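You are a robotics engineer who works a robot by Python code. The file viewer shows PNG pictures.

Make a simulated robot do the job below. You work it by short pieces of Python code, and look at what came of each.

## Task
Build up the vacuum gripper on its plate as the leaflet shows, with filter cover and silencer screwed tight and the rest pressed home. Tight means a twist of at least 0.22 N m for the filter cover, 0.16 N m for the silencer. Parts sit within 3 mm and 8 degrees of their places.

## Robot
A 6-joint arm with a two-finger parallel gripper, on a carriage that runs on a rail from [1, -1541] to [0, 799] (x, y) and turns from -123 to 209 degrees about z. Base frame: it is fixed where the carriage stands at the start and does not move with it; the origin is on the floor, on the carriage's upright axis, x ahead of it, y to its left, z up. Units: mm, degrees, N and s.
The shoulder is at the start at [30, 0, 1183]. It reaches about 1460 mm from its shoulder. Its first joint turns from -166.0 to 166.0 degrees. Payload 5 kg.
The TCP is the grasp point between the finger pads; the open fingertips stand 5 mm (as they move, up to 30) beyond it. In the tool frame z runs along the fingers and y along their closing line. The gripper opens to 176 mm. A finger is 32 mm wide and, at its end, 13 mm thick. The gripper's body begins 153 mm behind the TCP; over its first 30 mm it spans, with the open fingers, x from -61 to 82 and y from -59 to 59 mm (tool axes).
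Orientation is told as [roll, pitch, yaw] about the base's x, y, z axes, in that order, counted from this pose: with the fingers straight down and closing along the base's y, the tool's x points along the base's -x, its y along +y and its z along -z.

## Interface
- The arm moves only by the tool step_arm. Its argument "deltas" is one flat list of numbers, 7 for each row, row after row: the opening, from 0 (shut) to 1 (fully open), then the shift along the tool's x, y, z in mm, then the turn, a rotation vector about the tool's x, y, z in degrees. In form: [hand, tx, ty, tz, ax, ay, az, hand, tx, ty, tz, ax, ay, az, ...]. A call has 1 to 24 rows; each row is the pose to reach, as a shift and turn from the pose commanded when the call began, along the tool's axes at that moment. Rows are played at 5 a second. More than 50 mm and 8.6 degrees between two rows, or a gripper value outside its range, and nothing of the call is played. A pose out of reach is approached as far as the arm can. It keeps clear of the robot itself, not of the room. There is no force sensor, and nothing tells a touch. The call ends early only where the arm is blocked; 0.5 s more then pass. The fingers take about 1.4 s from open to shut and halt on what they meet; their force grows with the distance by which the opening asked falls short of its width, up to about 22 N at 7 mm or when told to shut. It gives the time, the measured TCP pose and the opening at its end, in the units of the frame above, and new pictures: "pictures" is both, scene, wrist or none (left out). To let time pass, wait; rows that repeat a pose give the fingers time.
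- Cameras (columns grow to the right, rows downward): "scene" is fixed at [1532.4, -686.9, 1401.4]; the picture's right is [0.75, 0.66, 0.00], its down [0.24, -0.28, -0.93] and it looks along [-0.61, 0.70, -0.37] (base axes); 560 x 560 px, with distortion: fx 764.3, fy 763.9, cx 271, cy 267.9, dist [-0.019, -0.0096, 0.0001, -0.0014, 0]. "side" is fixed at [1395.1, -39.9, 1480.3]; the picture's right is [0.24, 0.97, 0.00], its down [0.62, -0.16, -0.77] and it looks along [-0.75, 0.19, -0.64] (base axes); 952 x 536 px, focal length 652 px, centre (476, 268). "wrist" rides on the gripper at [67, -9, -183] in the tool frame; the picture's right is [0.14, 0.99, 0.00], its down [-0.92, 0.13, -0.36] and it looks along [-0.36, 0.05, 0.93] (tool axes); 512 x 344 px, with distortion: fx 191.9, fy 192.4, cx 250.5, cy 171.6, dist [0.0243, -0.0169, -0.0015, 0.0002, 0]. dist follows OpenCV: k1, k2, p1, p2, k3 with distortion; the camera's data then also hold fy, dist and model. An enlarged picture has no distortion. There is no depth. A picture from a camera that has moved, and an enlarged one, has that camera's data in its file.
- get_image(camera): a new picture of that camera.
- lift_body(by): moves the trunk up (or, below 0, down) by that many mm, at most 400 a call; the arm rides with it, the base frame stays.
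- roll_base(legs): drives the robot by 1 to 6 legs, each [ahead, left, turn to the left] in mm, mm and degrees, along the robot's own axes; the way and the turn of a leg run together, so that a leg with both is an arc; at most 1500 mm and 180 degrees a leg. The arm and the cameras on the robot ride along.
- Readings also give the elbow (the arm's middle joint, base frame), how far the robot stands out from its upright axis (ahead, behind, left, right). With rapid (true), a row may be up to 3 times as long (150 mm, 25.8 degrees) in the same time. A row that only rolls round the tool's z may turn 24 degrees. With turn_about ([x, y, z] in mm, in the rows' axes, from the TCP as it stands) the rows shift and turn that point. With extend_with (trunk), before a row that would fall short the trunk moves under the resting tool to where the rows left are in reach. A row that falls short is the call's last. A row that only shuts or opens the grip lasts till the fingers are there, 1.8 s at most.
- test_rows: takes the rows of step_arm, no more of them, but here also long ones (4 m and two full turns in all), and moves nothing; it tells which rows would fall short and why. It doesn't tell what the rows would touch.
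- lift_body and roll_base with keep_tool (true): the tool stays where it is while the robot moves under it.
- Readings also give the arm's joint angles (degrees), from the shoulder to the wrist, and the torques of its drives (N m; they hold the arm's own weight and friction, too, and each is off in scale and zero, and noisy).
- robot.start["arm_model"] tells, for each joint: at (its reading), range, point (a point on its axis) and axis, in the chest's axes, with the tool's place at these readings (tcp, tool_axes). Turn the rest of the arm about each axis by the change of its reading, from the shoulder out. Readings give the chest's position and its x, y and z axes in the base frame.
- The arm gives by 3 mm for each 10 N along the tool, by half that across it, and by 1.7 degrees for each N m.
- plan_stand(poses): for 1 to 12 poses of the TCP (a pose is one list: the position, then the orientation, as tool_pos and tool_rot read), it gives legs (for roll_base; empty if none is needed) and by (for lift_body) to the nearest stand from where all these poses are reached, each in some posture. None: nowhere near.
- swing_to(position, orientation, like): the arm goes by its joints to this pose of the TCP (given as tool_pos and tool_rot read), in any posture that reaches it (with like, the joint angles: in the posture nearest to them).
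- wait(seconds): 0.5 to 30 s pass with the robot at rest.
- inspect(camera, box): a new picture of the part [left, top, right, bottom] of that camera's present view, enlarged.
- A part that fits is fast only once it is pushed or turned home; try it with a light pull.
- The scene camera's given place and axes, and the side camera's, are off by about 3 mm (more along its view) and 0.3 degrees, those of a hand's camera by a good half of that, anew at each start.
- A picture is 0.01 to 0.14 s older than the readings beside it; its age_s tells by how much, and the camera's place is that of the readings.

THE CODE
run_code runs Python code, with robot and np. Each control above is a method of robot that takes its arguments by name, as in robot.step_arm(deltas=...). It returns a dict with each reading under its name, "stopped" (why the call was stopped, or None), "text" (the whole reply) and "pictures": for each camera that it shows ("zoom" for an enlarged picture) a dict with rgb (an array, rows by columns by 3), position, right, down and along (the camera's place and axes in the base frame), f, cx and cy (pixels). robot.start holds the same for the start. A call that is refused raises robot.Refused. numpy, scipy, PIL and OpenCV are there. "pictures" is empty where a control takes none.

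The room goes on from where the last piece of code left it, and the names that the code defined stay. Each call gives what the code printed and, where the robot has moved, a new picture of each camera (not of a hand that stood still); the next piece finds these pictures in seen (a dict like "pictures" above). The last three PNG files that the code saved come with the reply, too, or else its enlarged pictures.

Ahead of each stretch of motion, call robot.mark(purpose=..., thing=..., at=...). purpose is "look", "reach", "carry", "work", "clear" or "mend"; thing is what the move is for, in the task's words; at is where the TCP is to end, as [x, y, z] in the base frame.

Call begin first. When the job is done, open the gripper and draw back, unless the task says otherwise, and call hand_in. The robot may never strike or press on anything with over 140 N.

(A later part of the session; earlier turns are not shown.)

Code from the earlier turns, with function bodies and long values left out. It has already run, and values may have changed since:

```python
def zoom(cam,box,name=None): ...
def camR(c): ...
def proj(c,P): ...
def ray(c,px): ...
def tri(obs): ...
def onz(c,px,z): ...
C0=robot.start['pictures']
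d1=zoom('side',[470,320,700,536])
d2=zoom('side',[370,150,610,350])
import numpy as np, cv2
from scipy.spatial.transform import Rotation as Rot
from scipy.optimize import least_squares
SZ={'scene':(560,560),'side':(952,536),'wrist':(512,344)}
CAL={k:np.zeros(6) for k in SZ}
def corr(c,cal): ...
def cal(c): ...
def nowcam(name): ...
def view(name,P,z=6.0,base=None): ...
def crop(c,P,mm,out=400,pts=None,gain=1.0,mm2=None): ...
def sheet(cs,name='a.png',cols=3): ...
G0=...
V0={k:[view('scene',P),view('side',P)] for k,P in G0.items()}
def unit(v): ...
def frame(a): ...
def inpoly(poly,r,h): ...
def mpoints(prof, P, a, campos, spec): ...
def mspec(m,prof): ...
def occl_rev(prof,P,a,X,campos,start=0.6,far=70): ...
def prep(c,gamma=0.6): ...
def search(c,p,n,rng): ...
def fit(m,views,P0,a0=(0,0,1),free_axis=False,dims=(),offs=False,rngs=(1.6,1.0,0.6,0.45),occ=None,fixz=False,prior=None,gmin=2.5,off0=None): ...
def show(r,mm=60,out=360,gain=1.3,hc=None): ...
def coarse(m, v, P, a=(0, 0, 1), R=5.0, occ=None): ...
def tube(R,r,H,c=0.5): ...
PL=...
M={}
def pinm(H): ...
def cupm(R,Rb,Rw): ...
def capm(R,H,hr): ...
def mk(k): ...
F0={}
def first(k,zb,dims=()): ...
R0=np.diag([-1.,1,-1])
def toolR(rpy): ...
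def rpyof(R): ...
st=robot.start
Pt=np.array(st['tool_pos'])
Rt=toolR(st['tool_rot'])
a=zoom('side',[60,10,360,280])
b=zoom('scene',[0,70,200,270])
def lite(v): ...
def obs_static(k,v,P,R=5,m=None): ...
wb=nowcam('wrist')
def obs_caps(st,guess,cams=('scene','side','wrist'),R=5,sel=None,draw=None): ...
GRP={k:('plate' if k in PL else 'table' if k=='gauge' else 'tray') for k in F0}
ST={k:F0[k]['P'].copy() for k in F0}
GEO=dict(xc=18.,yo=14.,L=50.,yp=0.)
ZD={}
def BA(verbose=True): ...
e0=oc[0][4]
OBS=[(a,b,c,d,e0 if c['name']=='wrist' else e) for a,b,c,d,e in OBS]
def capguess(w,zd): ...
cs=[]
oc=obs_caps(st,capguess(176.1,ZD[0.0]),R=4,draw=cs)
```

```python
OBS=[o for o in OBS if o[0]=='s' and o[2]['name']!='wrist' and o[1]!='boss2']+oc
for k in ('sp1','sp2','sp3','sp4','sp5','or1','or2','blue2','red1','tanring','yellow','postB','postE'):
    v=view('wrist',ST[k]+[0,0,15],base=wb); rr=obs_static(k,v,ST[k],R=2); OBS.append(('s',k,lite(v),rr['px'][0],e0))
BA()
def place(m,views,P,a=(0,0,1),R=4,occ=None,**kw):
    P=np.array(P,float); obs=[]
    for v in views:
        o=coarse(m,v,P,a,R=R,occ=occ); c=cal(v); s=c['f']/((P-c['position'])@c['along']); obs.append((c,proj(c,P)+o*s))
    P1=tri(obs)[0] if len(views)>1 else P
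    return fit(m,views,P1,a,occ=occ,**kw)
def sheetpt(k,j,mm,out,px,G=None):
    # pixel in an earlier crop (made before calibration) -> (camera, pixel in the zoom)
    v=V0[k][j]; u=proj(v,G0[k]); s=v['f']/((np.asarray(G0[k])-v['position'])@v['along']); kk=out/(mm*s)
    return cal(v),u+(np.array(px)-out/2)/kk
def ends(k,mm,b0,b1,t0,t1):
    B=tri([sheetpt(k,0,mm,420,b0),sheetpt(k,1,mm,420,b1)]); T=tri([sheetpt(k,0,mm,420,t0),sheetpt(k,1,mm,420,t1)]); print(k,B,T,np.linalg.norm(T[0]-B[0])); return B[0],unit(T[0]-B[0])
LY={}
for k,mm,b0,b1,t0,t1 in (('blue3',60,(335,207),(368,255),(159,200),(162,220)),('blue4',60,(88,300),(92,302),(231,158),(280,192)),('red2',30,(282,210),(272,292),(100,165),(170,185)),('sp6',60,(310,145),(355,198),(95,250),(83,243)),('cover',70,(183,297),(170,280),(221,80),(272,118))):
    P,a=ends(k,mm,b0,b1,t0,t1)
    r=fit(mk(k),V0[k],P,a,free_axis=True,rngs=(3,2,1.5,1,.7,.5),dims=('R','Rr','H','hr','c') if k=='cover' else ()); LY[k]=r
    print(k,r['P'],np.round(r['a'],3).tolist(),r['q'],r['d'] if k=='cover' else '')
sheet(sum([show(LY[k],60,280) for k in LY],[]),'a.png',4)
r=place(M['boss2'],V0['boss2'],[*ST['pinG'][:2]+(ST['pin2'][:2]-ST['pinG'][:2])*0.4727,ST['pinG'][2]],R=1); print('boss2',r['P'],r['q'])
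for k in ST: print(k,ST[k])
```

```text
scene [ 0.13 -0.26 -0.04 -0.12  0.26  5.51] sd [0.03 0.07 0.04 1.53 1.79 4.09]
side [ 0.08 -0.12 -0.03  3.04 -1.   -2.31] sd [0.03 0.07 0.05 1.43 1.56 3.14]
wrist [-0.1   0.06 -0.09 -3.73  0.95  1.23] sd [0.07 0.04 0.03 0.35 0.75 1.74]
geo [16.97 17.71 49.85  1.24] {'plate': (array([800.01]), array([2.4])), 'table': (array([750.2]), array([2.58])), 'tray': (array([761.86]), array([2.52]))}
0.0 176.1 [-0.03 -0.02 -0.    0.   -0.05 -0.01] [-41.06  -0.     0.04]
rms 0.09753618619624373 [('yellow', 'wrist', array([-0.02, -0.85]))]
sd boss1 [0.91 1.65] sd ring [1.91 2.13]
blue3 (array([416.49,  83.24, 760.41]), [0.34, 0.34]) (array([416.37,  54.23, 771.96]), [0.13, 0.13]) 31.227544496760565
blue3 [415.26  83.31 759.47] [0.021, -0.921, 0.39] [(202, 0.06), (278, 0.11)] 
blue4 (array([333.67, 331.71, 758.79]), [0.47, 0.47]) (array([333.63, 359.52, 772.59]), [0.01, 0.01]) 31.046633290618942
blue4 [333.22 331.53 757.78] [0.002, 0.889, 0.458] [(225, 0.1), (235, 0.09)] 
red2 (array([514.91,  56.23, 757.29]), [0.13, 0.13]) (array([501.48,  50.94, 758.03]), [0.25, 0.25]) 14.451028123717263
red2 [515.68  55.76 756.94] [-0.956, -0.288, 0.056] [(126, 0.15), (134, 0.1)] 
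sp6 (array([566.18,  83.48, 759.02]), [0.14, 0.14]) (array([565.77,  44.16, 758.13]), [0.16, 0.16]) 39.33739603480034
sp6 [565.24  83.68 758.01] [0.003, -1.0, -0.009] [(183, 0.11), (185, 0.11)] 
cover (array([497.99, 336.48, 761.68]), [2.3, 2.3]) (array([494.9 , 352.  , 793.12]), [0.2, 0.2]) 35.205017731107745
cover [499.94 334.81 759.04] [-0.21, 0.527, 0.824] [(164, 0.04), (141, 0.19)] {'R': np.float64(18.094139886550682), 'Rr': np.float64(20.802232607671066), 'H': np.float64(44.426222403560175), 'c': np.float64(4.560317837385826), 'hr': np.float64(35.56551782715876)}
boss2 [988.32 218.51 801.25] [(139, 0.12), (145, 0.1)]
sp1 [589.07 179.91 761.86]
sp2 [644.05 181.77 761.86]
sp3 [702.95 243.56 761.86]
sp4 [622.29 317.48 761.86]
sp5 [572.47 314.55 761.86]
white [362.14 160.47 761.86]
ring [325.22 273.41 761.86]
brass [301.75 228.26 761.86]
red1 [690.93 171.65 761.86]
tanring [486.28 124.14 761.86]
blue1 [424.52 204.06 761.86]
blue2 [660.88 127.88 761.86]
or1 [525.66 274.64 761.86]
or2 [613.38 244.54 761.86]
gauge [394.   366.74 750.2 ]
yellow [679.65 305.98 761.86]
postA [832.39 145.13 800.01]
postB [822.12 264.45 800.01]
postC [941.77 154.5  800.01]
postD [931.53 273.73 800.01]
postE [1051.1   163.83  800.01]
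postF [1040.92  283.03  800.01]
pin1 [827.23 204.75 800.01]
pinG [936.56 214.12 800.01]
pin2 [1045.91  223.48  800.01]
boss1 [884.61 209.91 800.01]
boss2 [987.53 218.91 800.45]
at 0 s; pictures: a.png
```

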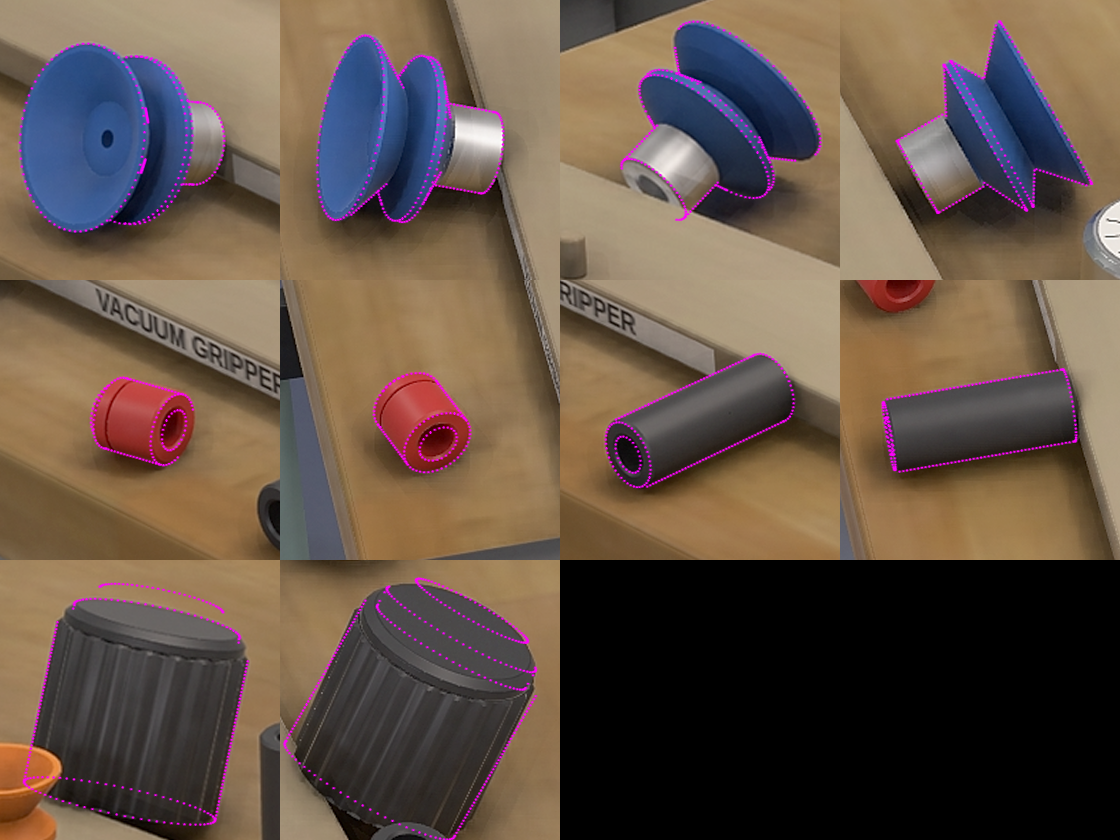

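```python
M['cover']=capm(19.8,39,35); M['cover']['d']['c']=2
a=unit([0,.33,.94]); r=fit(M['cover'],V0['cover'],np.array([494.9,352,793.1])-39*a,a,free_axis=True,rngs=(2,1.5,1,.7,.5),dims=('R','Rr','H','hr','c')); LY['cover']=r
print(r['P'],r['a'].round(3).tolist(),r['q'],r['d'])
cs=show(r,65,400)
def nm(c,n): c=dict(c); c['name']=n; return c
D2=cal(nm(d2,'side'))
PEG=[onz(D2,p,770) for p in [(392,95),(493,81),(411,138),(516,124),(540,171),(453,240),(594,277),(478,295),(625,335),(502,355),(531,422),(657,399)]]
M['peg']={'d':dict(R=3,H=9,c=1),'prof':M['pin']['prof'],'circ':[1,2,3],'sil':[1]}
for i,P in enumerate(PEG):
    P=np.r_[P[:2],762]; v=view('side',P); rr=fit(M['peg'],[v],P,fixz=True,dims=('R','H'),rngs=(3,2,1,.6)); PEG[i]=rr['P']; print(i,rr['P'],round(rr['d']['R'],1),round(rr['d']['H'],1),rr['q'])
S0=cal(nm(C0['side'],'side')); Sc=cal(nm(C0['scene'],'scene'))
print('tray',[onz(D2,p,762) for p in [(230,100),(531,61),(737,435),(349,505)]])
print('table',[onz(S0,p,750) for p in [(373,190),(650,153),(452,534)]])
for n,a_,b_ in (('TL',(291,156),(692,99)),('TR',(469,194),(866,255)),('BR',(417,349),(701,416)),('BL',(245,289),(587,240))): print(n,tri([(Sc,a_),(S0,b_)]))
D1=cal(nm(d1,'side')); print('plate',[onz(D1,p,800) for p in [(237,135),(485,62),(722,420),(430,528)]])
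sheet(cs,'a.png')
AM=robot.start['arm_model']; JI=[0,1,3,4,5,6]
q_at=np.array(AM['at'])[JI]; Jp=np.array(AM['point'])[JI]; Ja=np.array([unit(a) for a in np.array(AM['axis'])[JI]]); Jr=np.array(AM['range'])[JI]
def FK(q,chest=(0,0,1183.3)):
    R=np.eye(3); t=np.zeros(3); pts=[]
    for i in range(6):
        pts.append(R@Jp[i]+t)
        Ri=Rot.from_rotvec(Ja[i]*np.radians(q[i]-q_at[i])).as_matrix(); t=t+R@(Jp[i]-Ri@Jp[i]); R=R@Ri
    return R@np.array(AM['tcp'])+t+chest,R@np.array(AM['tool_axes']).T,np.array(pts)+chest
def IK(P,R,q0,chest=(0,0,1183.3)):
    def f(q):
        p,r,_=FK(q,chest); return np.r_[p-P,Rot.from_matrix(r@R.T).as_rotvec()*300]
    s=least_squares(f,q0,method='lm'); return s.x,np.abs(s.fun).max()
for ch in ((0,0,1183),(0,0,1283),(0,0,1383),(0,-150,1183),(0,-150,1283)):
    print(ch,[ (k,IK(np.r_[ST[k][:2],z],toolR([0,0,0]),q_at,ch)[0][[1,2,4]].round().tolist()) for k,z in (('ring',793),('brass',800),('white',800),('postF',900),('postF',840))])
```

```text
[494.19 340.65 757.18] [0.044, 0.286, 0.957] [(256, 0.12), (271, 0.07)] {'R': np.float64(19.952573547248612), 'Rr': np.float64(20.81243981813349), 'H': np.float64(38.07689794352285), 'c': np.float64(1.4287640363237868), 'hr': np.float64(36.427827285987526)}
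0 [300.75 204.32 762.  ] 3.0 7.7 [(66, 0.06)]
1 [303.72 283.27 762.  ] 2.9 9.4 [(56, 0.11)]
2 [358.07 205.2  762.  ] 2.9 6.3 [(64, 0.06)]
3 [362.96 284.   762.  ] 2.9 9.4 [(65, 0.04)]
4 [424.77 283.86 762.  ] 2.9 9.4 [(68, 0.05)]
5 [486.45 203.97 762.  ] 2.9 7.6 [(60, 0.03)]
6 [548.48 283.64 762.  ] 2.9 7.6 [(64, 0.05)]
7 [548.27 203.91 762.  ] 2.9 7.5 [(62, 0.05)]
8 [610.33 283.55 762.  ] 2.9 9.5 [(74, 0.04)]
9 [609.74 203.63 762.  ] 3.2 7.5 [(73, 0.07)]
10 [671.93 203.66 762.  ] 2.9 8.4 [(71, 0.07)]
11 [672.23 283.43 762.  ] 2.9 8.4 [(81, 0.1)]
tray [array([267.58,  85.82, 762.  ]), array([269.27, 323.32, 762.  ]), array([706.37, 321.83, 762.  ]), array([706.49,  85.27, 762.  ])]
table [array([246.18,  36.07, 750.  ]), array([245.86, 655.62, 750.  ]), array([1010.58,   31.95,  750.  ])]
TL (array([ 514.29,  551.29, 1014.13]), [0.84, 0.84])
TR (array([ 933.63,  546.06, 1012.54]), [1.19, 1.19])
BR (array([935.36, 396.07, 761.25]), [0.49, 0.49])
BL (array([522.53, 394.11, 759.32]), [0.86, 0.86])
plate [array([825.12, 125.92, 800.  ]), array([806.8 , 279.37, 800.  ]), array([1049.66,  301.08,  800.  ]), array([1066.4,  149.7,  800. ])]
(0, 0, 1183) [('ring', [48.0, 151.0, -19.0]), ('brass', [139.0, 222.0, -181.0]), ('white', [48.0, 155.0, -23.0]), ('postF', [66.0, 51.0, 63.0]), ('postF', [69.0, 52.0, 59.0])]
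(0, 0, 1283) [('ring', [154.0, 231.0, -155.0]), ('brass', [155.0, 225.0, -160.0]), ('white', [62.0, 152.0, -34.0]), ('postF', [71.0, 51.0, 57.0]), ('postF', [75.0, 50.0, 55.0])]
(0, 0, 1383) [('ring', [72.0, 142.0, -35.0]), ('brass', [75.0, 148.0, -42.0]), ('white', [167.0, 233.0, -219.0]), ('postF', [78.0, 49.0, 54.0]), ('postF', [82.0, 45.0, 52.0])]
(0, -150, 1183) [('ring', [46.0, 137.0, -4.0]), ('brass', [46.0, 143.0, -9.0]), ('white', [46.0, 145.0, -11.0]), ('postF', [74.0, 33.0, 74.0]), ('postF', [77.0, 33.0, 70.0])]
(0, -150, 1283) [('ring', [57.0, 135.0, -12.0]), ('brass', [58.0, 141.0, -19.0]), ('white', [151.0, 237.0, -207.0]), ('postF', [79.0, 33.0, 68.0]), ('postF', [83.0, 30.0, 67.0])]
at 0 s; pictures: a.png
```

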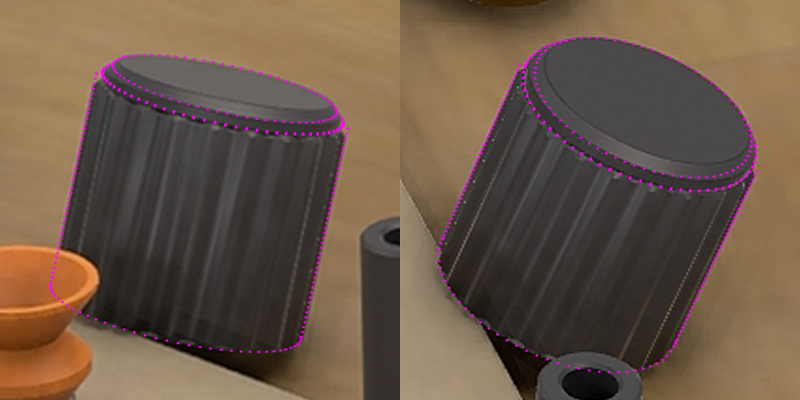

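```python
M['cover']=capm(20,40.5,35.5); M['cover']['d']['c']=2.2
r=fit(M['cover'],V0['cover'],LY['cover']['P'],LY['cover']['a'],free_axis=True,rngs=(1.2,1,.7,.5),dims=('R','Rr','H','hr','c')); LY['cover']=r
print(r['P'],r['a'].round(3).tolist(),r['q'],r['d']); sheet(show(r,65,400),'a.png'); M['cover']['d']={k:float(v) for k,v in r['d'].items()}
print('wall',[onz(S0,p,0) for p in [(683,142)]], 'table far',[onz(Sc,p,750) for p in [(450,272),(560,304),(262,224)]])
def Rgrasp(a,u,phi,flip=False):
    a=unit(a); u=unit(np.asarray(u,float)-a*(np.asarray(u,float)@a)); f=np.radians(phi)
    z=-(np.cos(f)*a+np.sin(f)*u); x=np.cos(f)*u-np.sin(f)*a
    if flip: x=-x
    return np.c_[x,np.cross(z,x),z]
def IKall(P,R,chest):
    out=[]
    az=-np.degrees(np.arctan2(P[1]-chest[1],P[0]))
    for q5 in (0,80,-80):
        for q6 in (50,-50):
            q,e=IK(P,R,np.array([az,50,110,q5,q6,0.]),chest); q=(q+180)%360-180
            if e<0.5 and np.all(q>Jr[:,0]) and np.all(q<Jr[:,1]) and not any(np.abs(q-o).max()<2 for o in out): out.append(q)
    return [o.round().astype(int).tolist() for o in out]
up=np.array([0,0,1.])
PS={'ring':(np.r_[ST['ring'][:2],793],toolR([0,0,10])),'white':(np.r_[ST['white'][:2],800],toolR([0,0,0])),'whiteup':(np.r_[ST['white'][:2],860],toolR([0,0,0])),'brass':(np.r_[ST['brass'][:2],800],toolR([0,0,0])),'brassup':(np.r_[ST['brass'][:2],860],toolR([0,0,0])),
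'F':(np.r_[ST['postF'][:2],850],toolR([0,0,0]))}
a=LY['red2']['a']; R=Rgrasp(a,up,73); PS['red2']=(LY['red2']['P']+15*a-25*R[:,2],R)
R=Rgrasp(up,[-.85,-.5,0],73,True); PS['red2place']=(ST['pin1']+[0,0,15]-25*R[:,2],R)
for k in ('sp6','blue3','blue4'):
    a=LY[k]['a']; R=Rgrasp(a,up,0); PS[k]=(LY[k]['P']+50*a,R)
for ch in ((0,-160,1183),(0,-160,1283),(0,-130,1333)):
    print(ch)
    for k,(P,R) in PS.items(): print('  ',k,IKall(P,R,ch))
```

```text
[495.18 339.81 757.07] [-0.003, 0.32, 0.947] [(267, 0.06), (284, 0.05)] {'R': np.float64(19.60171315407546), 'Rr': np.float64(20.80556799575181), 'H': np.float64(39.29845787261325), 'c': np.float64(1.8045436292254542), 'hr': np.float64(35.08160584217433)}
wall [array([-988.71, 1558.83,    0.  ])] table far [array([789.26, 785.37, 750.  ]), array([1045.47,  778.27,  750.  ]), array([244.91, 759.6 , 750.  ])]
(0, -160, 1183)
   ring [[-56, 46, 136, 0, -3, 46]]
   white [[-44, 46, 144, 0, -10, 44]]
   whiteup [[-44, 38, 144, 0, -3, 44]]
   brass [[-55, 46, 142, 0, -8, 55]]
   brassup [[-55, 38, 143, 0, -1, 55]]
   F [[-24, 77, 31, 0, 72, 24]]
   red2 []
   red2place []
   sp6 [[15, 83, 114, 76, 86, -17], [15, 83, 114, -104, -86, 163]]
   blue3 [[16, 74, 141, 90, 62, -38], [16, 74, 141, -90, -62, 142]]
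   blue4 [[-70, 73, 80, -18, 88, -9], [-70, 73, 80, 162, -88, 171]]
(0, -160, 1283)
   ring [[-56, 57, 134, 0, -11, 46]]
   white [[-44, 58, 141, 0, -19, 44]]
   whiteup [[-44, 51, 143, 0, -14, 44]]
   brass [[-55, 57, 140, 0, -17, 55]]
   brassup [[-55, 50, 142, 0, -12, 55]]
   F [[-24, 83, 29, 0, 68, 24]]
   red2 []
   red2place []
   sp6 [[15, 92, 105, 76, 86, -16], [15, 92, 105, -104, -86, 164]]
   blue3 [[16, 83, 133, 91, 62, -40], [16, 83, 133, -89, -62, 140]]
   blue4 [[-70, 81, 74, -18, 86, -8], [-70, 81, 74, 162, -86, 172]]
(0, -130, 1333)
   ring [[-54, 63, 135, 0, -18, 44]]
   white [[-41, 64, 142, 0, -26, 41]]
   whiteup [[-41, 57, 144, 0, -21, 41]]
   brass [[-53, 64, 141, 0, -24, 53]]
   brassup [[-53, 57, 143, 0, -20, 53]]
   F [[-22, 84, 32, 0, 64, 22]]
   red2 []
   red2place []
   sp6 [[18, 96, 99, 73, 86, -14], [18, 96, 99, -107, -86, 166]]
   blue3 [[20, 87, 128, 87, 60, -39], [20, 87, 128, -93, -60, 141]]
   blue4 [[-69, 84, 76, -18, 82, -7]]
at 0 s; pictures: a.png
```

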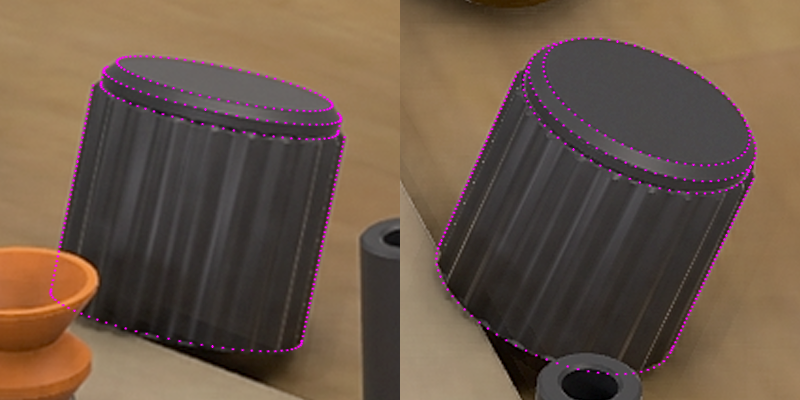

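```python
a=LY['red2']['a']
for ch in ((0,-160,1183),(0,-160,1283),(0,-160,1383)):
    print(ch)
    for phi in (90,73,60,45):
        for fl in (False,True):
            R=Rgrasp(a,up,phi,fl); s=IKall(LY['red2']['P']+15*a-25*R[:,2],R,ch); t=[]
            for pin,ang in (('pin1',185),('pin1',215),('pin1',150),('pin2',-45),('pinG',0)):
                if pin=='pinG': continue
                R=Rgrasp(up,[np.cos(np.radians(ang)),np.sin(np.radians(ang)),0],phi,fl); t.append((pin,ang,IKall(ST[pin]+[0,0,15]-25*R[:,2],R,ch)[:1]))
            print('  ',phi,fl,s[:1],[x for x in t if x[2]])
```

```text
(0, -160, 1183)
   90 False [[-24, 48, 135, 25, 1, 163]] [('pin1', 185, [[-37, 78, 119, 33, -104, 9]]), ('pin1', 215, [[-18, 78, 122, -18, -109, -6]]), ('pin1', 150, [[-48, 78, 97, 78, -89, -5]])]
   90 True [[-24, 48, 135, 25, 1, -17]] [('pin1', 185, [[-37, 78, 119, -147, 104, 9]]), ('pin1', 215, [[-18, 78, 122, 162, 109, -6]]), ('pin1', 150, [[-48, 78, 97, -102, 89, -5]])]
   73 False [] [('pin1', 185, [[-36, 68, 124, 30, -83, 6]]), ('pin1', 215, [[-18, 68, 127, -16, -87, -4]]), ('pin1', 150, [[-47, 69, 103, 80, -71, -9]])]
   73 True [] [('pin1', 185, [[-36, 68, 124, -150, 83, 6]]), ('pin1', 215, [[-18, 68, 127, 164, 87, -4]]), ('pin1', 150, [[-47, 69, 103, -100, 71, -9]])]
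   60 False [] [('pin1', 185, [[-35, 60, 124, 28, -64, 2]]), ('pin1', 215, [[-19, 60, 127, -15, -67, -2]]), ('pin1', 150, [[-45, 62, 105, 82, -57, -14]])]
   60 True [] [('pin1', 185, [[-35, 60, 124, -152, 64, 3]]), ('pin1', 150, [[-45, 62, 105, -98, 57, -14]])]
   45 False [] [('pin1', 185, [[-32, 54, 120, 30, -40, -4]]), ('pin1', 215, [[-20, 53, 122, -16, -41, 2]]), ('pin1', 150, [[-40, 57, 105, 90, -42, -26]])]
   45 True [] [('pin1', 185, [[-32, 54, 120, -150, 40, -4]]), ('pin1', 150, [[-40, 57, 105, -90, 42, -26]])]
(0, -160, 1283)
   90 False [[-24, 58, 132, -3, -7, -170]] [('pin1', 185, [[-37, 87, 111, 33, -105, 10]]), ('pin1', 215, [[-18, 87, 113, -19, -110, -6]]), ('pin1', 150, [[-48, 86, 90, 78, -89, -4]])]
   90 True [[-24, 58, 132, -3, -7, 10]] [('pin1', 185, [[-37, 87, 111, -147, 105, 10]]), ('pin1', 215, [[-18, 87, 113, 161, 110, -6]]), ('pin1', 150, [[-48, 86, 90, -102, 89, -4]])]
   73 False [] [('pin1', 185, [[-36, 77, 118, 30, -86, 8]]), ('pin1', 215, [[-18, 77, 120, -16, -90, -5]]), ('pin1', 150, [[-47, 77, 97, 79, -72, -6]])]
   73 True [[-26, 62, 144, 3, -39, 6]] [('pin1', 185, [[-36, 77, 118, -150, 86, 8]]), ('pin1', 215, [[-18, 77, 120, 164, 90, -5]]), ('pin1', 150, [[-47, 77, 97, -101, 72, -6]])]
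   60 False [] [('pin1', 185, [[-35, 70, 120, 28, -68, 5]]), ('pin1', 215, [[-19, 70, 122, -15, -71, -3]]), ('pin1', 150, [[-45, 71, 101, 79, -58, -9]])]
   60 True [] [('pin1', 185, [[-35, 70, 120, -152, 68, 5]]), ('pin1', 150, [[-45, 71, 101, -101, 58, -9]])]
   45 False [] [('pin1', 185, [[-32, 63, 117, 27, -45, 0]]), ('pin1', 215, [[-20, 63, 119, -14, -47, -1]]), ('pin1', 150, [[-40, 65, 102, 84, -42, -19]])]
   45 True [] [('pin1', 185, [[-32, 63, 117, -153, 45, 0]]), ('pin1', 150, [[-40, 65, 102, -96, 42, -19]])]
(0, -160, 1383)
   90 False [[-24, 68, 127, -2, -13, -171]] [('pin1', 185, [[-37, 95, 101, 33, -104, 9]]), ('pin1', 215, [[-18, 96, 104, -18, -108, -6]]), ('pin1', 150, [[-48, 95, 80, 78, -89, -5]])]
   90 True [[-24, 68, 127, -2, -13, 9]] [('pin1', 185, [[-37, 95, 101, -147, 104, 9]]), ('pin1', 215, [[-18, 96, 104, 162, 108, -6]]), ('pin1', 150, [[-48, 95, 80, -102, 89, -5]])]
   73 False [] [('pin1', 185, [[-36, 86, 110, 30, -87, 8]]), ('pin1', 215, [[-18, 86, 112, -16, -91, -5]]), ('pin1', 150, [[-47, 86, 90, 78, -72, -5]])]
   73 True [[-26, 73, 138, 3, -44, 6]] [('pin1', 185, [[-36, 86, 110, -150, 87, 8]]), ('pin1', 215, [[-18, 86, 112, 164, 91, -5]]), ('pin1', 150, [[-47, 86, 90, -102, 72, -5]])]
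   60 False [] [('pin1', 185, [[-35, 79, 113, 27, -70, 6]]), ('pin1', 215, [[-19, 79, 115, -14, -74, -4]]), ('pin1', 150, [[-45, 80, 94, 78, -59, -7]])]
   60 True [[-27, 80, 143, 5, -70, 8]] [('pin1', 185, [[-35, 79, 113, -153, 70, 6]]), ('pin1', 150, [[-45, 80, 94, -102, 59, -7]])]
   45 False [[-30, 91, 145, 9, -97, -169]] [('pin1', 185, [[-32, 72, 112, 25, -49, 2]]), ('pin1', 215, [[-20, 72, 114, -13, -51, -2]]), ('pin1', 150, [[-40, 73, 97, 80, -43, -13]])]
   45 True [[-30, 91, 145, 9, -97, 11]] [('pin1', 185, [[-32, 72, 112, -155, 49, 2]]), ('pin1', 150, [[-40, 73, 97, -100, 43, -13]])]
at 0 s; pictures: none, as the robot has not moved
```

```python
lib3=r'''
from scipy.spatial.transform import Slerp
WMAX=176.0
LINK=dict(Lp=100.,yb=41.)
def ztip(w):
    f=lambda w:np.sqrt(LINK['Lp']**2-(w/2+19-LINK['yb'])**2)
    return 5+f(w)-f(176.)
def gboxes(w):
    zt=ztip(w); h=w/2; B=[]
    for s in (-1,1):
        for x,y0,y1,z0,z1 in ((16,0,13,zt-14,zt),(16,0,20,zt-36,zt-14),(17.5,0,30,zt-110,zt-34)):
            B.append((np.array([0,s*(h+(y0+y1)/2),(z0+z1)/2]),np.array([x,(y1-y0)/2,(z1-z0)/2]),'finger'))
        y1=max(h+30,60); y0=min(h,25)
        B.append((np.array([0,s*(y0+y1)/2,(zt-110-153)/2]),np.array([17.5,(y1-y0)/2,(153+zt-110)/2]),'link'))
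    B.append((np.array([10.5,0,-183]),np.array([71.5,62,30]),'body'))
    B.append((np.array([10.5,0,-240]),np.array([71.5,68,30]),'body2'))
    B.append((np.array([0,0,-330]),np.array([70,70,70]),'wrist'))
    return B
def surf(m,P,a):
    pr=np.array(m['prof'](m['d'])); e1,e2,a=frame(a); out=[]
    for (r1,h1),(r2,h2) in zip(pr[:-1],pr[1:]):
        n=max(1,int(np.hypot(r2-r1,h2-h1)/3))
        for t in np.linspace(0,1,n+1):
            r=r1+t*(r2-r1); th=np.linspace(0,2*np.pi,max(3,int(r*2.5)),endpoint=False)
            out.append(P+(h1+t*(h2-h1))*a+r*(np.cos(th)[:,None]*e1+np.sin(th)[:,None]*e2))
    return np.concatenate(out)
def quad(o,u,v,st):
    o,u,v=map(lambda x:np.array(x,float),(o,u,v))
    a,b=np.meshgrid(np.linspace(0,1,int(np.linalg.norm(u)/st)+2),np.linspace(0,1,int(np.linalg.norm(v)/st)+2))
    return o+a.reshape(-1,1)*u+b.reshape(-1,1)*v
WORLD={}; POSE={}
def setobj(k,P,a=(0,0,1),m=None):
    POSE[k]=(np.array(P,float),unit(a)); WORLD[k]=surf(m or mk(k),*POSE[k])
def clear(P,R,w,skip=(),held=None,top=3):
    B=gboxes(w); res=[]
    for k,X in WORLD.items():
        if k in skip: continue
        q=(X-P)@R; q=q[(np.abs(q[:,0])<130)&(np.abs(q[:,1])<160)&(q[:,2]<120)&(q[:,2]>-440)]
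        if not len(q): continue
        best=(1e9,'')
        for c,e,n in B:
            d=np.abs(q-c)-e; s=(np.linalg.norm(np.maximum(d,0),axis=1)+np.minimum(d.max(1),0)).min()
            if s<best[0]: best=(s,n)
        if held is not None:
            p,a,Rr,H=held; z=(q-p)@a; r=np.linalg.norm(q-p-z[:,None]*a,axis=1); d=np.c_[r-Rr,np.abs(z-H/2)-H/2]
            s=(np.linalg.norm(np.maximum(d,0),axis=1)+np.minimum(d.max(1),0)).min()
            if s<best[0]: best=(s,'held')
        res.append((round(float(best[0]),1),k,best[1]))
    return sorted(res)[:top]
CMD={}; LAST={}; LOG=[]
def note(r):
    LAST.clear(); LAST.update({k:v for k,v in r.items() if k!='pictures'}); LOG.append(dict(LAST,cmd=dict(CMD)))
def meas(): return np.array(LAST['tool_pos'],float),toolR(LAST['tool_rot'])
def sync(): CMD['P'],CMD['R']=meas()
def deltas(poses):
    P0,Rr=CMD['P'],CMD['R']; D=[]
    for P,R,w in poses: D+=[float(np.clip(w/WMAX,0,1)),*map(float,Rr.T@(P-P0)),*map(float,np.degrees(Rot.from_matrix(Rr.T@R).as_rotvec()))]
    return D
def status():
    P,R=meas(); print('t',LAST['clock'],'pos',P,'rot',LAST['tool_rot'],'w',LAST['grip_width'],'| off cmd',P-CMD['P'],np.degrees(Rot.from_matrix(R@CMD['R'].T).as_rotvec()),'| q',LAST['joint angles'],'tq',LAST['joint torques'],'stopped:',LAST['stopped'])
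def play(poses,quiet=False):
    n=-(-len(poses)//24); size=-(-len(poses)//n)
    for i in range(0,len(poses),size):
        ch=poses[i:i+size]; r=robot.step_arm(deltas=deltas(ch))
        CMD['P'],CMD['R'],CMD['w']=ch[-1]; note(r)
        if r['stopped']:
            status(); print(r['text']); sync(); raise RuntimeError('stopped: '+str(r['stopped']))
    if not quiet: status()
def path(wps,blend=1.6,start=None):
    # wps: (P,R,w,mm per row[,deg per row]); None keeps the value before
    P,R,w=start or (CMD['P'],CMD['R'],CMD['w']); Ps=[P];Rs=[R];Ws=[w];T=[0.]
    for wp in wps:
        P=Ps[-1] if wp[0] is None else np.array(wp[0],float); R=Rs[-1] if wp[1] is None else wp[1]; w=Ws[-1] if wp[2] is None else wp[2]
        v=wp[3]; av=wp[4] if len(wp)>4 else 8.0
        ang=np.degrees(Rot.from_matrix(Rs[-1].T@R).magnitude())
        T.append(T[-1]+max(np.linalg.norm(P-Ps[-1])/v,ang/av,abs(w-Ws[-1])/24,0.05)); Ps.append(P);Rs.append(R);Ws.append(w)
    T=np.array(T); n=int(np.ceil(T[-1]+blend-1e-6)); T=T*(n-blend)/T[-1]; sl=Slerp(T,Rot.from_matrix(np.array(Rs))); Ps=np.array(Ps); out=[]
    for i in range(1,n+1):
        t=np.clip(i-np.linspace(0,blend,15),0,T[-1])
        out.append((np.array([np.interp(t,T,Ps[:,k]).mean() for k in range(3)]),sl(t).mean().as_matrix(),float(np.interp(t,T,Ws).mean())))
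    return out
def check(poses,skip=(),held=None,wreal=None,start=None,q0=None,chest=None):
    q=np.array(LAST['joint angles'])[JI] if q0 is None else q0; ch=np.array(LAST['chest position']) if chest is None else chest; Q=[]; worst={}; prev=start or (CMD['P'],CMD['R'],CMD['w'])
    for i,(P,R,w) in enumerate(poses):
        q,e=IK(P,R,q,ch); Q.append(q)
        if e>1: print('unreachable row',i)
        for Pm,wm in (((P+prev[0])/2,(w+prev[2])/2),(P,w)):
            for d,k,n in clear(Pm,R,wreal or wm,skip,held,top=6):
                if k not in worst or d<worst[k][0]: worst[k]=(d,k,n,i)
        prev=(P,R,w)
    Q=np.array(Q); bad=(Q<Jr[:,0])|(Q>Jr[:,1])
    print(len(poses),'rows; q min',Q.min(0).round(),'max',Q.max(0).round(),'step',np.abs(np.diff(Q,axis=0)).max(0).round() if len(Q)>1 else '','LIMIT' if bad.any() else '','\n  clear',sorted(worst.values())[:5])
    return Q[-1],min([v[0] for v in worst.values()]+[99]),bad.any()
'''
exec(lib3)
ST['boss2']=np.r_[ST['pinG'][:2]+(ST['pin2'][:2]-ST['pinG'][:2])*52/110/0.998*0.998,800]
for k in ST: setobj(k,ST[k])
for k in LY: setobj(k,LY[k]['P'],LY[k]['a'])
for i,P in enumerate(PEG): setobj('peg%d'%i,P,m=M['peg'])
WORLD['tray']=quad([268,85,762],[438,0,0],[0,238,0],4)
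WORLD['table']=quad([246,33,750],[900,0,0],[0,740,0],5)
ex=unit(ST['pin2']-ST['pin1']); ey=np.cross(up,ex); PYAW=np.degrees(np.arctan2(ex[1],ex[0])); print('plate yaw',PYAW)
WORLD['plate']=quad(ST['pinG']-125*ex-78*ey,250*ex,156*ey,4)
WORLD['leaflet']=quad([518,392,755],[418,0,0],[0,158,260],8)
note(robot.start); sync(); CMD['w']=176.
for k,rad,ztp in (('ring',21.4,762.6),('white',11,772),('brass',5.9,776),('yellow',15.5,782),('gauge',18,763),('red1',8,768),('sp1',8,782),('sp2',8,782),('sp3',8,782),('sp4',8,782),('sp5',8,782),('or1',13,777),('or2',13,777),('blue1',20,777),('blue2',20,777)):
    w=2*rad+10
    print(k,[(y,)+clear(np.r_[ST[k][:2],ztp+ztip(w)],toolR([0,0,y]),w,skip=(k,'tray','table'),top=1)[0][:2] for y in range(-90,90,15)])
```

```text
plate yaw 4.896638530648661
ring [(-90, -4.4, 'peg3'), (-75, -3.2, 'peg3'), (-60, -4.4, 'peg3'), (-45, -2.9, 'brass'), (-30, -1.4, 'brass'), (-15, -2.6, 'brass'), (0, 1.6, 'brass'), (15, 8.6, 'peg1'), (30, 4.2, 'peg1'), (45, 1.4, 'peg1'), (60, -0.1, 'peg1'), (75, 0.1, 'peg1')]
white [(-90, 16.4, 'blue1'), (-75, 14.1, 'blue1'), (-60, 15.8, 'blue1'), (-45, 15.2, 'blue1'), (-30, 9.9, 'peg2'), (-15, 10.4, 'peg2'), (0, 13.0, 'peg2'), (15, 12.7, 'peg2'), (30, 9.6, 'peg2'), (45, 11.1, 'peg2'), (60, 18.0, 'peg2'), (75, 23.3, 'peg2')]
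brass [(-90, 11.5, 'peg0'), (-75, 7.7, 'peg0'), (-60, 5.5, 'peg0'), (-45, 5.0, 'peg0'), (-30, 5.0, 'peg0'), (-15, 5.0, 'peg0'), (0, 5.0, 'peg0'), (15, 5.0, 'peg0'), (30, 5.0, 'peg0'), (45, 5.0, 'peg0'), (60, 6.0, 'peg0'), (75, 8.8, 'peg0')]
yellow [(-90, 9.0, 'sp4'), (-75, 7.8, 'sp4'), (-60, 11.0, 'peg11'), (-45, 11.0, 'peg11'), (-30, 11.0, 'peg11'), (-15, 11.0, 'peg11'), (0, 11.0, 'peg11'), (15, 11.0, 'peg11'), (30, 11.5, 'peg11'), (45, 10.5, 'sp4'), (60, 7.3, 'sp4'), (75, 10.1, 'sp4')]
gauge [(-90, -0.7, 'blue4'), (-75, 0.1, 'blue4'), (-60, -1.2, 'blue4'), (-45, 5.7, 'blue4'), (-30, 11.4, 'blue4'), (-15, 20.1, 'blue4'), (0, 27.0, 'blue4'), (15, 30.0, 'blue4'), (30, 22.9, 'blue4'), (45, 16.3, 'blue4'), (60, 7.8, 'blue4'), (75, 2.0, 'blue4')]
red1 [(-90, 0.6, 'sp2'), (-75, 0.3, 'blue2'), (-60, -2.5, 'blue2'), (-45, -0.7, 'blue2'), (-30, 0.0, 'blue2'), (-15, -2.1, 'blue2'), (0, -1.1, 'blue2'), (15, 4.6, 'blue2'), (30, 8.3, 'peg10'), (45, 1.3, 'sp2'), (60, 0.6, 'sp2'), (75, 0.6, 'sp2')]
sp1 [(-90, 12.4, 'peg9'), (-75, 11.0, 'peg9'), (-60, 10.7, 'sp2'), (-45, 11.5, 'peg9'), (-30, 11.4, 'peg9'), (-15, 11.0, 'peg9'), (0, 11.4, 'peg9'), (15, 13.7, 'peg9'), (30, 16.3, 'peg9'), (45, 16.8, 'sp2'), (60, 11.1, 'sp2'), (75, 11.8, 'sp2')]
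sp2 [(-90, 12.0, 'peg10'), (-75, 11.1, 'red1'), (-60, 10.6, 'sp1'), (-45, 13.2, 'peg10'), (-30, 6.6, 'blue2'), (-15, 2.4, 'blue2'), (0, 2.5, 'blue2'), (15, 4.2, 'blue2'), (30, 3.1, 'blue2'), (45, 2.2, 'blue2'), (60, 4.5, 'blue2'), (75, 11.8, 'sp1')]
sp3 [(-90, 24.7, 'peg11'), (-75, 21.1, 'peg10'), (-60, 21.7, 'peg10'), (-45, 24.3, 'peg10'), (-30, 21.1, 'yellow'), (-15, 15.5, 'yellow'), (0, 13.3, 'yellow'), (15, 15.1, 'yellow'), (30, 14.8, 'yellow'), (45, 13.3, 'yellow'), (60, 16.6, 'yellow'), (75, 21.0, 'peg11')]
sp4 [(-90, 8.8, 'yellow'), (-75, 6.4, 'yellow'), (-60, 5.4, 'sp5'), (-45, 9.9, 'sp5'), (-30, 13.3, 'peg8'), (-15, 13.5, 'peg8'), (0, 12.5, 'peg8'), (15, 11.6, 'peg8'), (30, 13.0, 'yellow'), (45, 7.2, 'yellow'), (60, 6.6, 'sp5'), (75, 6.5, 'sp5')]
sp5 [(-90, 9.1, 'sp4'), (-75, 8.1, 'sp4'), (-60, 5.6, 'sp4'), (-45, 9.9, 'sp4'), (-30, 12.7, 'or1'), (-15, 13.2, 'or1'), (0, 13.5, 'peg6'), (15, 17.2, 'peg6'), (30, 20.8, 'sp4'), (45, 13.5, 'sp4'), (60, 6.6, 'sp4'), (75, 6.6, 'sp4')]
or1 [(-90, 6.0, 'peg6'), (-75, 6.0, 'peg6'), (-60, 6.0, 'peg6'), (-45, 6.0, 'peg6'), (-30, 6.0, 'peg6'), (-15, 6.8, 'peg6'), (0, 11.1, 'peg6'), (15, 16.2, 'peg6'), (30, 15.4, 'peg6'), (45, 10.4, 'peg6'), (60, 6.4, 'peg6'), (75, 6.0, 'peg6')]
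or2 [(-90, 25.6, 'peg8'), (-75, 21.2, 'peg9'), (-60, 16.3, 'peg9'), (-45, 10.3, 'peg9'), (-30, 7.4, 'peg9'), (-15, 7.3, 'peg8'), (0, 8.6, 'peg8'), (15, 8.1, 'peg8'), (30, 6.5, 'peg8'), (45, 9.6, 'peg8'), (60, 15.1, 'peg8'), (75, 19.9, 'peg8')]
blue1 [(-90, 22.1, 'white'), (-75, 18.0, 'white'), (-60, 20.0, 'peg5'), (-45, 19.5, 'white'), (-30, 18.5, 'white'), (-15, 25.0, 'white'), (0, 35.7, 'white'), (15, 36.3, 'peg4'), (30, 35.3, 'peg5'), (45, 26.3, 'peg5'), (60, 20.0, 'peg5'), (75, 20.2, 'peg5')]
blue2 [(-90, 20.0, 'red1'), (-75, 10.9, 'red1'), (-60, 4.3, 'red1'), (-45, 6.4, 'red1'), (-30, 7.2, 'red1'), (-15, 4.4, 'red1'), (0, 1.3, 'sp2'), (15, 3.6, 'sp2'), (30, 2.3, 'sp2'), (45, 3.6, 'sp2'), (60, 14.5, 'sp2'), (75, 23.9, 'sp2')]
at 0 s; pictures: none, as the robot has not moved
```

```python
robot.mark(purpose='reach',thing='green sealing ring',at=[325,273,792])
r=robot.roll_base(legs=[[0,-160,0]],keep_tool=True); note(r); print(r['text'])
r=robot.lift_body(by=100,keep_tool=True); note(r); print(r['text'])
sync()
```

```text
clock: 3.7
tool_pos: [738.2, -163.2, 1019.7]
tool_rot: [-0.1, 0.0, -0.1]
grip_width: 176.1
joint angles: [0.3, 33.0, 0.0, 110.4, -0.1, 36.6, -0.2]
joint torques: [-1.49, -56.04, -6.04, -15.11, 0.36, 0.4, 0.79]
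elbow: [424.2, -161.9, 1704.6]
trunk travel left (down, up): [-150.0, 200.0]
robot x, y, heading: [-4.0, -159.7, 0.3]
stands out: [799.0, 247.0, 1188.0, 1612.0]
chest position: [-0.2, -159.4, 1182.4]
chest axes: [[1.0, -0.0001, 0.0], [0.0001, 1.0, 0.0001], [0.0, -0.0001, 1.0]]
clock: 5.9
tool_pos: [738.2, -163.0, 1019.3]
tool_rot: [0.0, 0.0, -0.1]
grip_width: 176.1
joint angles: [0.4, 39.9, 0.0, 112.6, 0.0, 27.4, -0.4]
joint torques: [-1.39, -59.96, -5.87, -12.53, 0.13, 0.26, 0.76]
elbow: [480.9, -162.3, 1750.5]
trunk travel left (down, up): [-250.0, 100.0]
robot x, y, heading: [-4.0, -159.6, 0.3]
stands out: [799.0, 247.0, 1188.0, 1612.0]
chest position: [-0.1, -158.6, 1279.2]
chest axes: [[1.0, -0.0001, 0.0001], [0.0001, 1.0, 0.0], [-0.0001, 0.0, 1.0]]
at 6 s; pictures: scene, wrist, side
```

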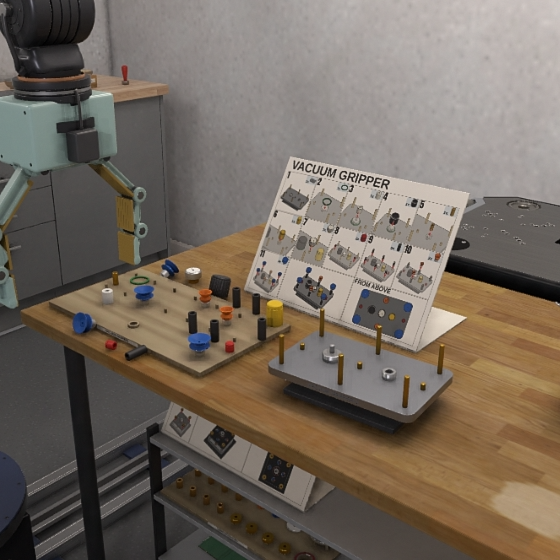

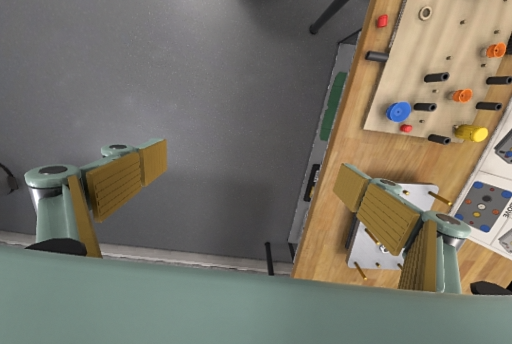

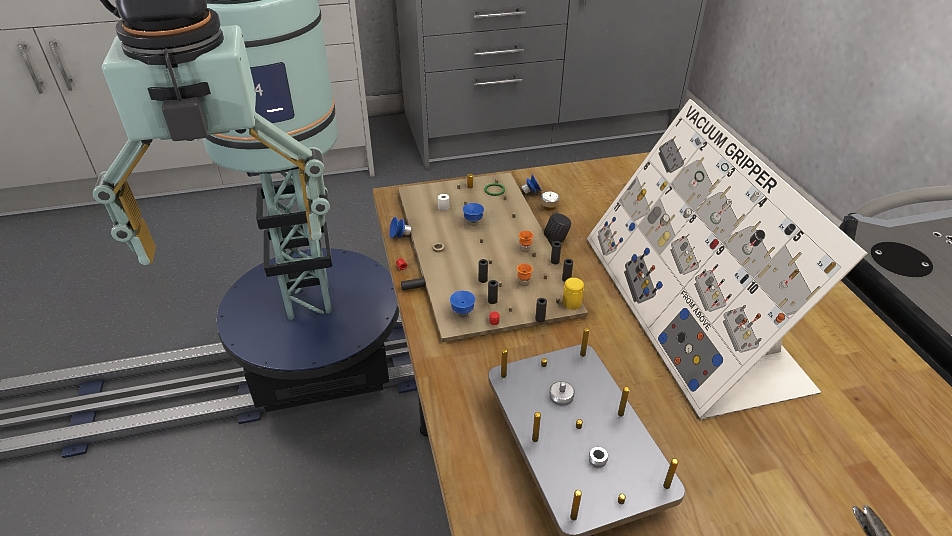

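```python
oc=obs_caps(LAST,capguess(176.1,ZD[0.0]),R=2); OBS+=oc
Rr_=toolR([0,0,17]); w=53.
Pg=np.r_[ST['ring'][:2],762+ztip(w)]
ps=path([(Pg+[60,-40,130],Rr_,w,45),(Pg+[0,0,70],None,None,40),(Pg+[0,0,18],None,None,20)])
q,d,bad=check(ps)
print(robot.test_rows(deltas=deltas(ps))['text'])
if d>3 and not bad: play(ps)
```

```text
scene -1.0 1 0 [-0.6   0.72] [(32, 0.04)] 5.46
scene -1.0 1 1 [0.33 0.37] [(32, 0.04)] 5.46
side -1.0 -1 0 [-0.5   0.29] [(32, 0.05)] 5.45
side -1.0 -1 1 [-1.78  0.46] [(32, 0.05)] 5.46
side -1.0 1 0 [-0.58  0.46] [(32, 0.04)] 5.44
side -1.0 1 1 [0.71 0.3 ] [(32, 0.04)] 5.45
wrist 1.0 -1 0 [-0.75  0.37] [(32, 0.11)] 5.57
wrist 1.0 -1 1 [-1.8   0.02] [(32, 0.11)] 5.6
wrist 1.0 1 0 [-1.77  0.42] [(31, 0.11)] 5.76
wrist 1.0 1 1 [-0.98  0.02] [(32, 0.04)] 5.21
19 rows; q min [-56.  38. 114.  -0. -10.   0.] max [ -0.  55. 136.   0.  26.  39.] step [5. 3. 4. 0. 3. 3.]  
  clear [(12.8, 'peg1', 'finger', 18), (13.8, 'brass', 'finger', 17), (16.1, 'ring', 'finger', 18), (18.0, 'tray', 'finger', 18), (18.9, 'blue4', 'finger', 18)]
every row is in reach
t 10.1 pos [323.5 271.9 809.3] rot [-0.1, 0.1, 17.2] w 52.1 | off cmd [-1.72 -1.51 -0.47] [-0.12  0.07  0.2 ] | q [-55.7, 55.2, 0.0, 134.7, 0.3, -9.9, 38.2] tq [-0.04, -59.59, -6.86, 3.56, 0.32, 0.36, 0.88] stopped: None
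at 10 s; pictures: scene, wrist, side, 172_zoom.png, 173_zoom.png, 174_zoom.png
```

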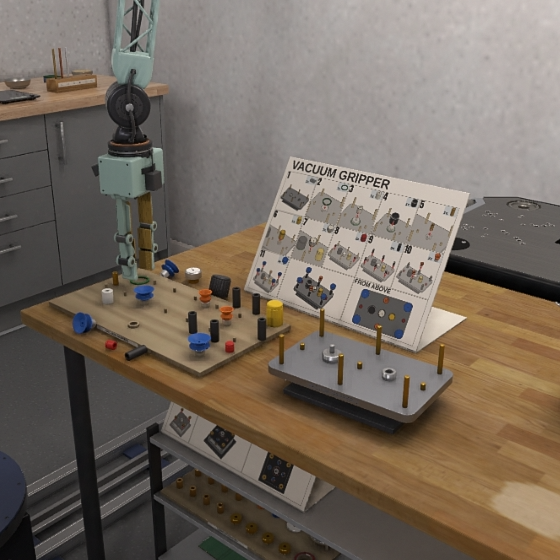

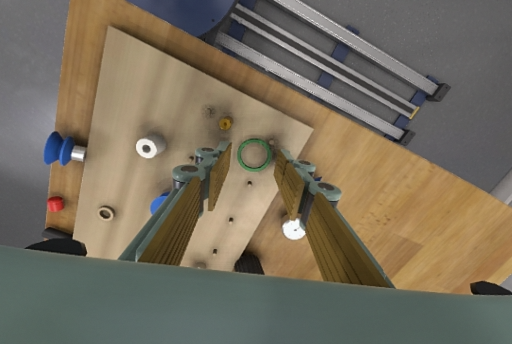

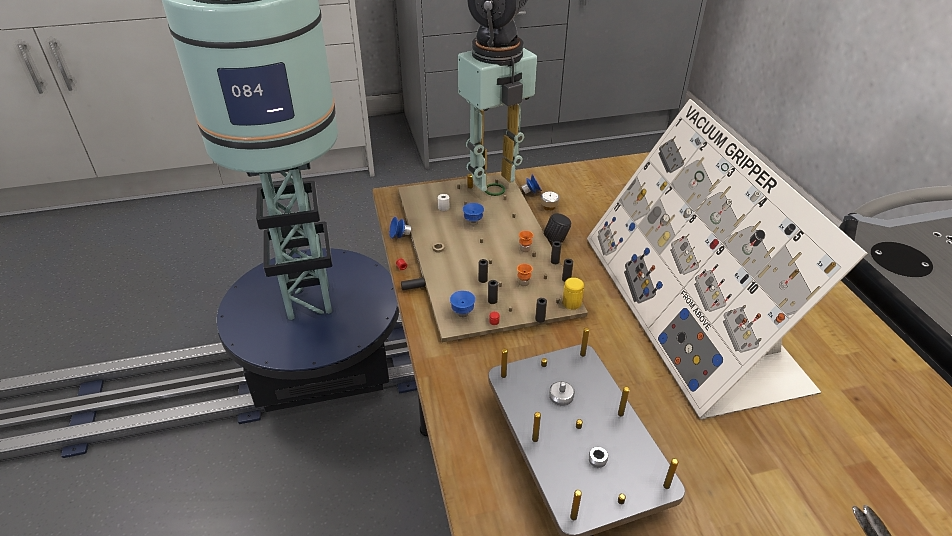

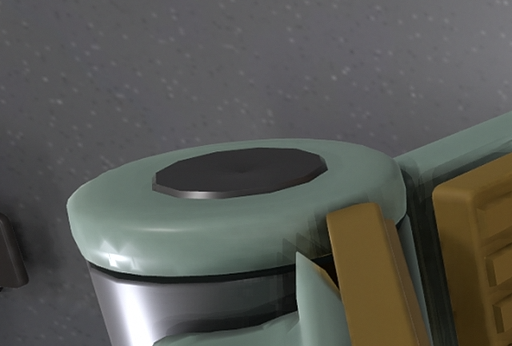

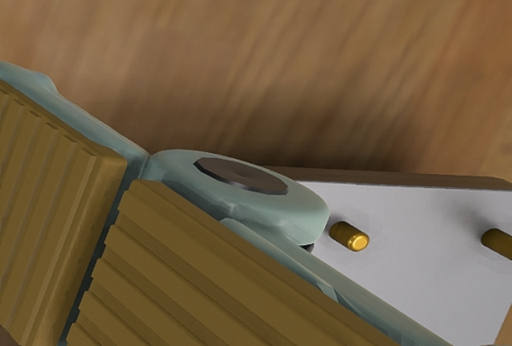

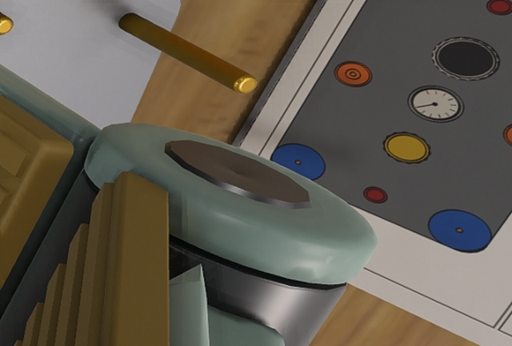

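```python
w0=C0['wrist']; MOUNT_R=camR(w0)@toolR(robot.start['tool_rot']); MOUNT_P=np.array([67,-9,-183.])
def wristpose(P,R):
    A=MOUNT_R@R.T; return dict(position=P+R@MOUNT_P,right=A[0],down=A[1],along=A[2])
TOOL={}
def tool():
    if TOOL.get('t')!=LAST['clock']: TOOL['P'],TOOL['R']=meas(); TOOL['t']=LAST['clock']
    return TOOL['P'],TOOL['R']
def nowcam(name):
    c=dict(C0[name]); c['name']=name
    if name=='wrist': c.update(wristpose(*tool()))
    return c
def view(name,P,z=6.0,base=None):
    c=nowcam(name); W,H=SZ[name]
    u,v=proj(cal(c),P); w,h=W/z,H/z
    u=float(np.clip(u,w/2,W-w/2)); v=float(np.clip(v,h/2,H-h/2))
    p=dict(robot.inspect(camera=name,box=[u-w/2,v-h/2,u+w/2,v+h/2])['pictures']['zoom']); p['name']=name
    if name=='wrist': p.update(wristpose(*tool()))
    return p
for o in OBS:
    if o[2]['name']=='wrist': o[2].update(wristpose(o[4]['P'],o[4]['R']))
BA(False)
def capguess(w,zd): return lambda sx,sy,j:np.array([sx*GEO['xc'],sy*(w/2+GEO['yo']+j*GEO['yp']),zd-GEO['L']*j])
cs=[]; oc=obs_caps(LAST,capguess(LAST['grip_width'],ztip(53)-46),R=4,draw=cs)
e=oc[0][4]; os_=[]
for k in ('ring','brass','white','tanring'):
    v=view('wrist',ST[k]+[0,0,8],z=4); rr=obs_static(k,v,ST[k],R=4); print(k,rr['off'],rr['q']); cs+=show(rr,50,160); os_.append(('s',k,lite(v),rr['px'][0],e))
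sheet(cs,'a.png',8)
P,R=tool(); Q=P+R@[0,0,30]
sheet([crop(view(n,Q,z),Q,90,450) for n,z in (('scene',6),('side',6),('wrist',4))],'b.png')
```

```text
scene -1.0 -1 0 [1.65 1.4 ] [(32, 0.08)] 5.44
scene -1.0 -1 1 [1.68 1.41] [(32, 0.06)] 5.4
scene -1.0 1 0 [2.51 1.23] [(32, 0.09)] 5.34
scene -1.0 1 1 [2.66 1.22] [(32, 0.09)] 5.25
side -1.0 -1 0 [0.37 2.05] [(32, 0.05)] 5.42
side -1.0 -1 1 [0.33 1.92] [(32, 0.04)] 5.44
side -1.0 1 0 [1.44 1.91] [(32, 0.05)] 5.42
side -1.0 1 1 [1.49 1.86] [(32, 0.07)] 5.36
wrist 1.0 -1 0 [-0.39 -0.33] [(32, 0.1)] 5.64
wrist 1.0 -1 1 [-0.35 -0.26] [(32, 0.09)] 5.56
wrist 1.0 1 0 [ 0.22 -0.17] [(32, 0.1)] 5.67
wrist 1.0 1 1 [ 0.15 -0.16] [(32, 0.1)] 5.57
ring [[ 0.49 -1.86]] [(225, 0.1)]
brass [[ 0.86 -2.8 ]] [(140, 0.12)]
white [[-0.05 -1.96]] [(168, 0.12)]
tanring [[ 0.96 -2.31]] [(154, 0.07)]
at 10 s; pictures: a.png, b.png
```

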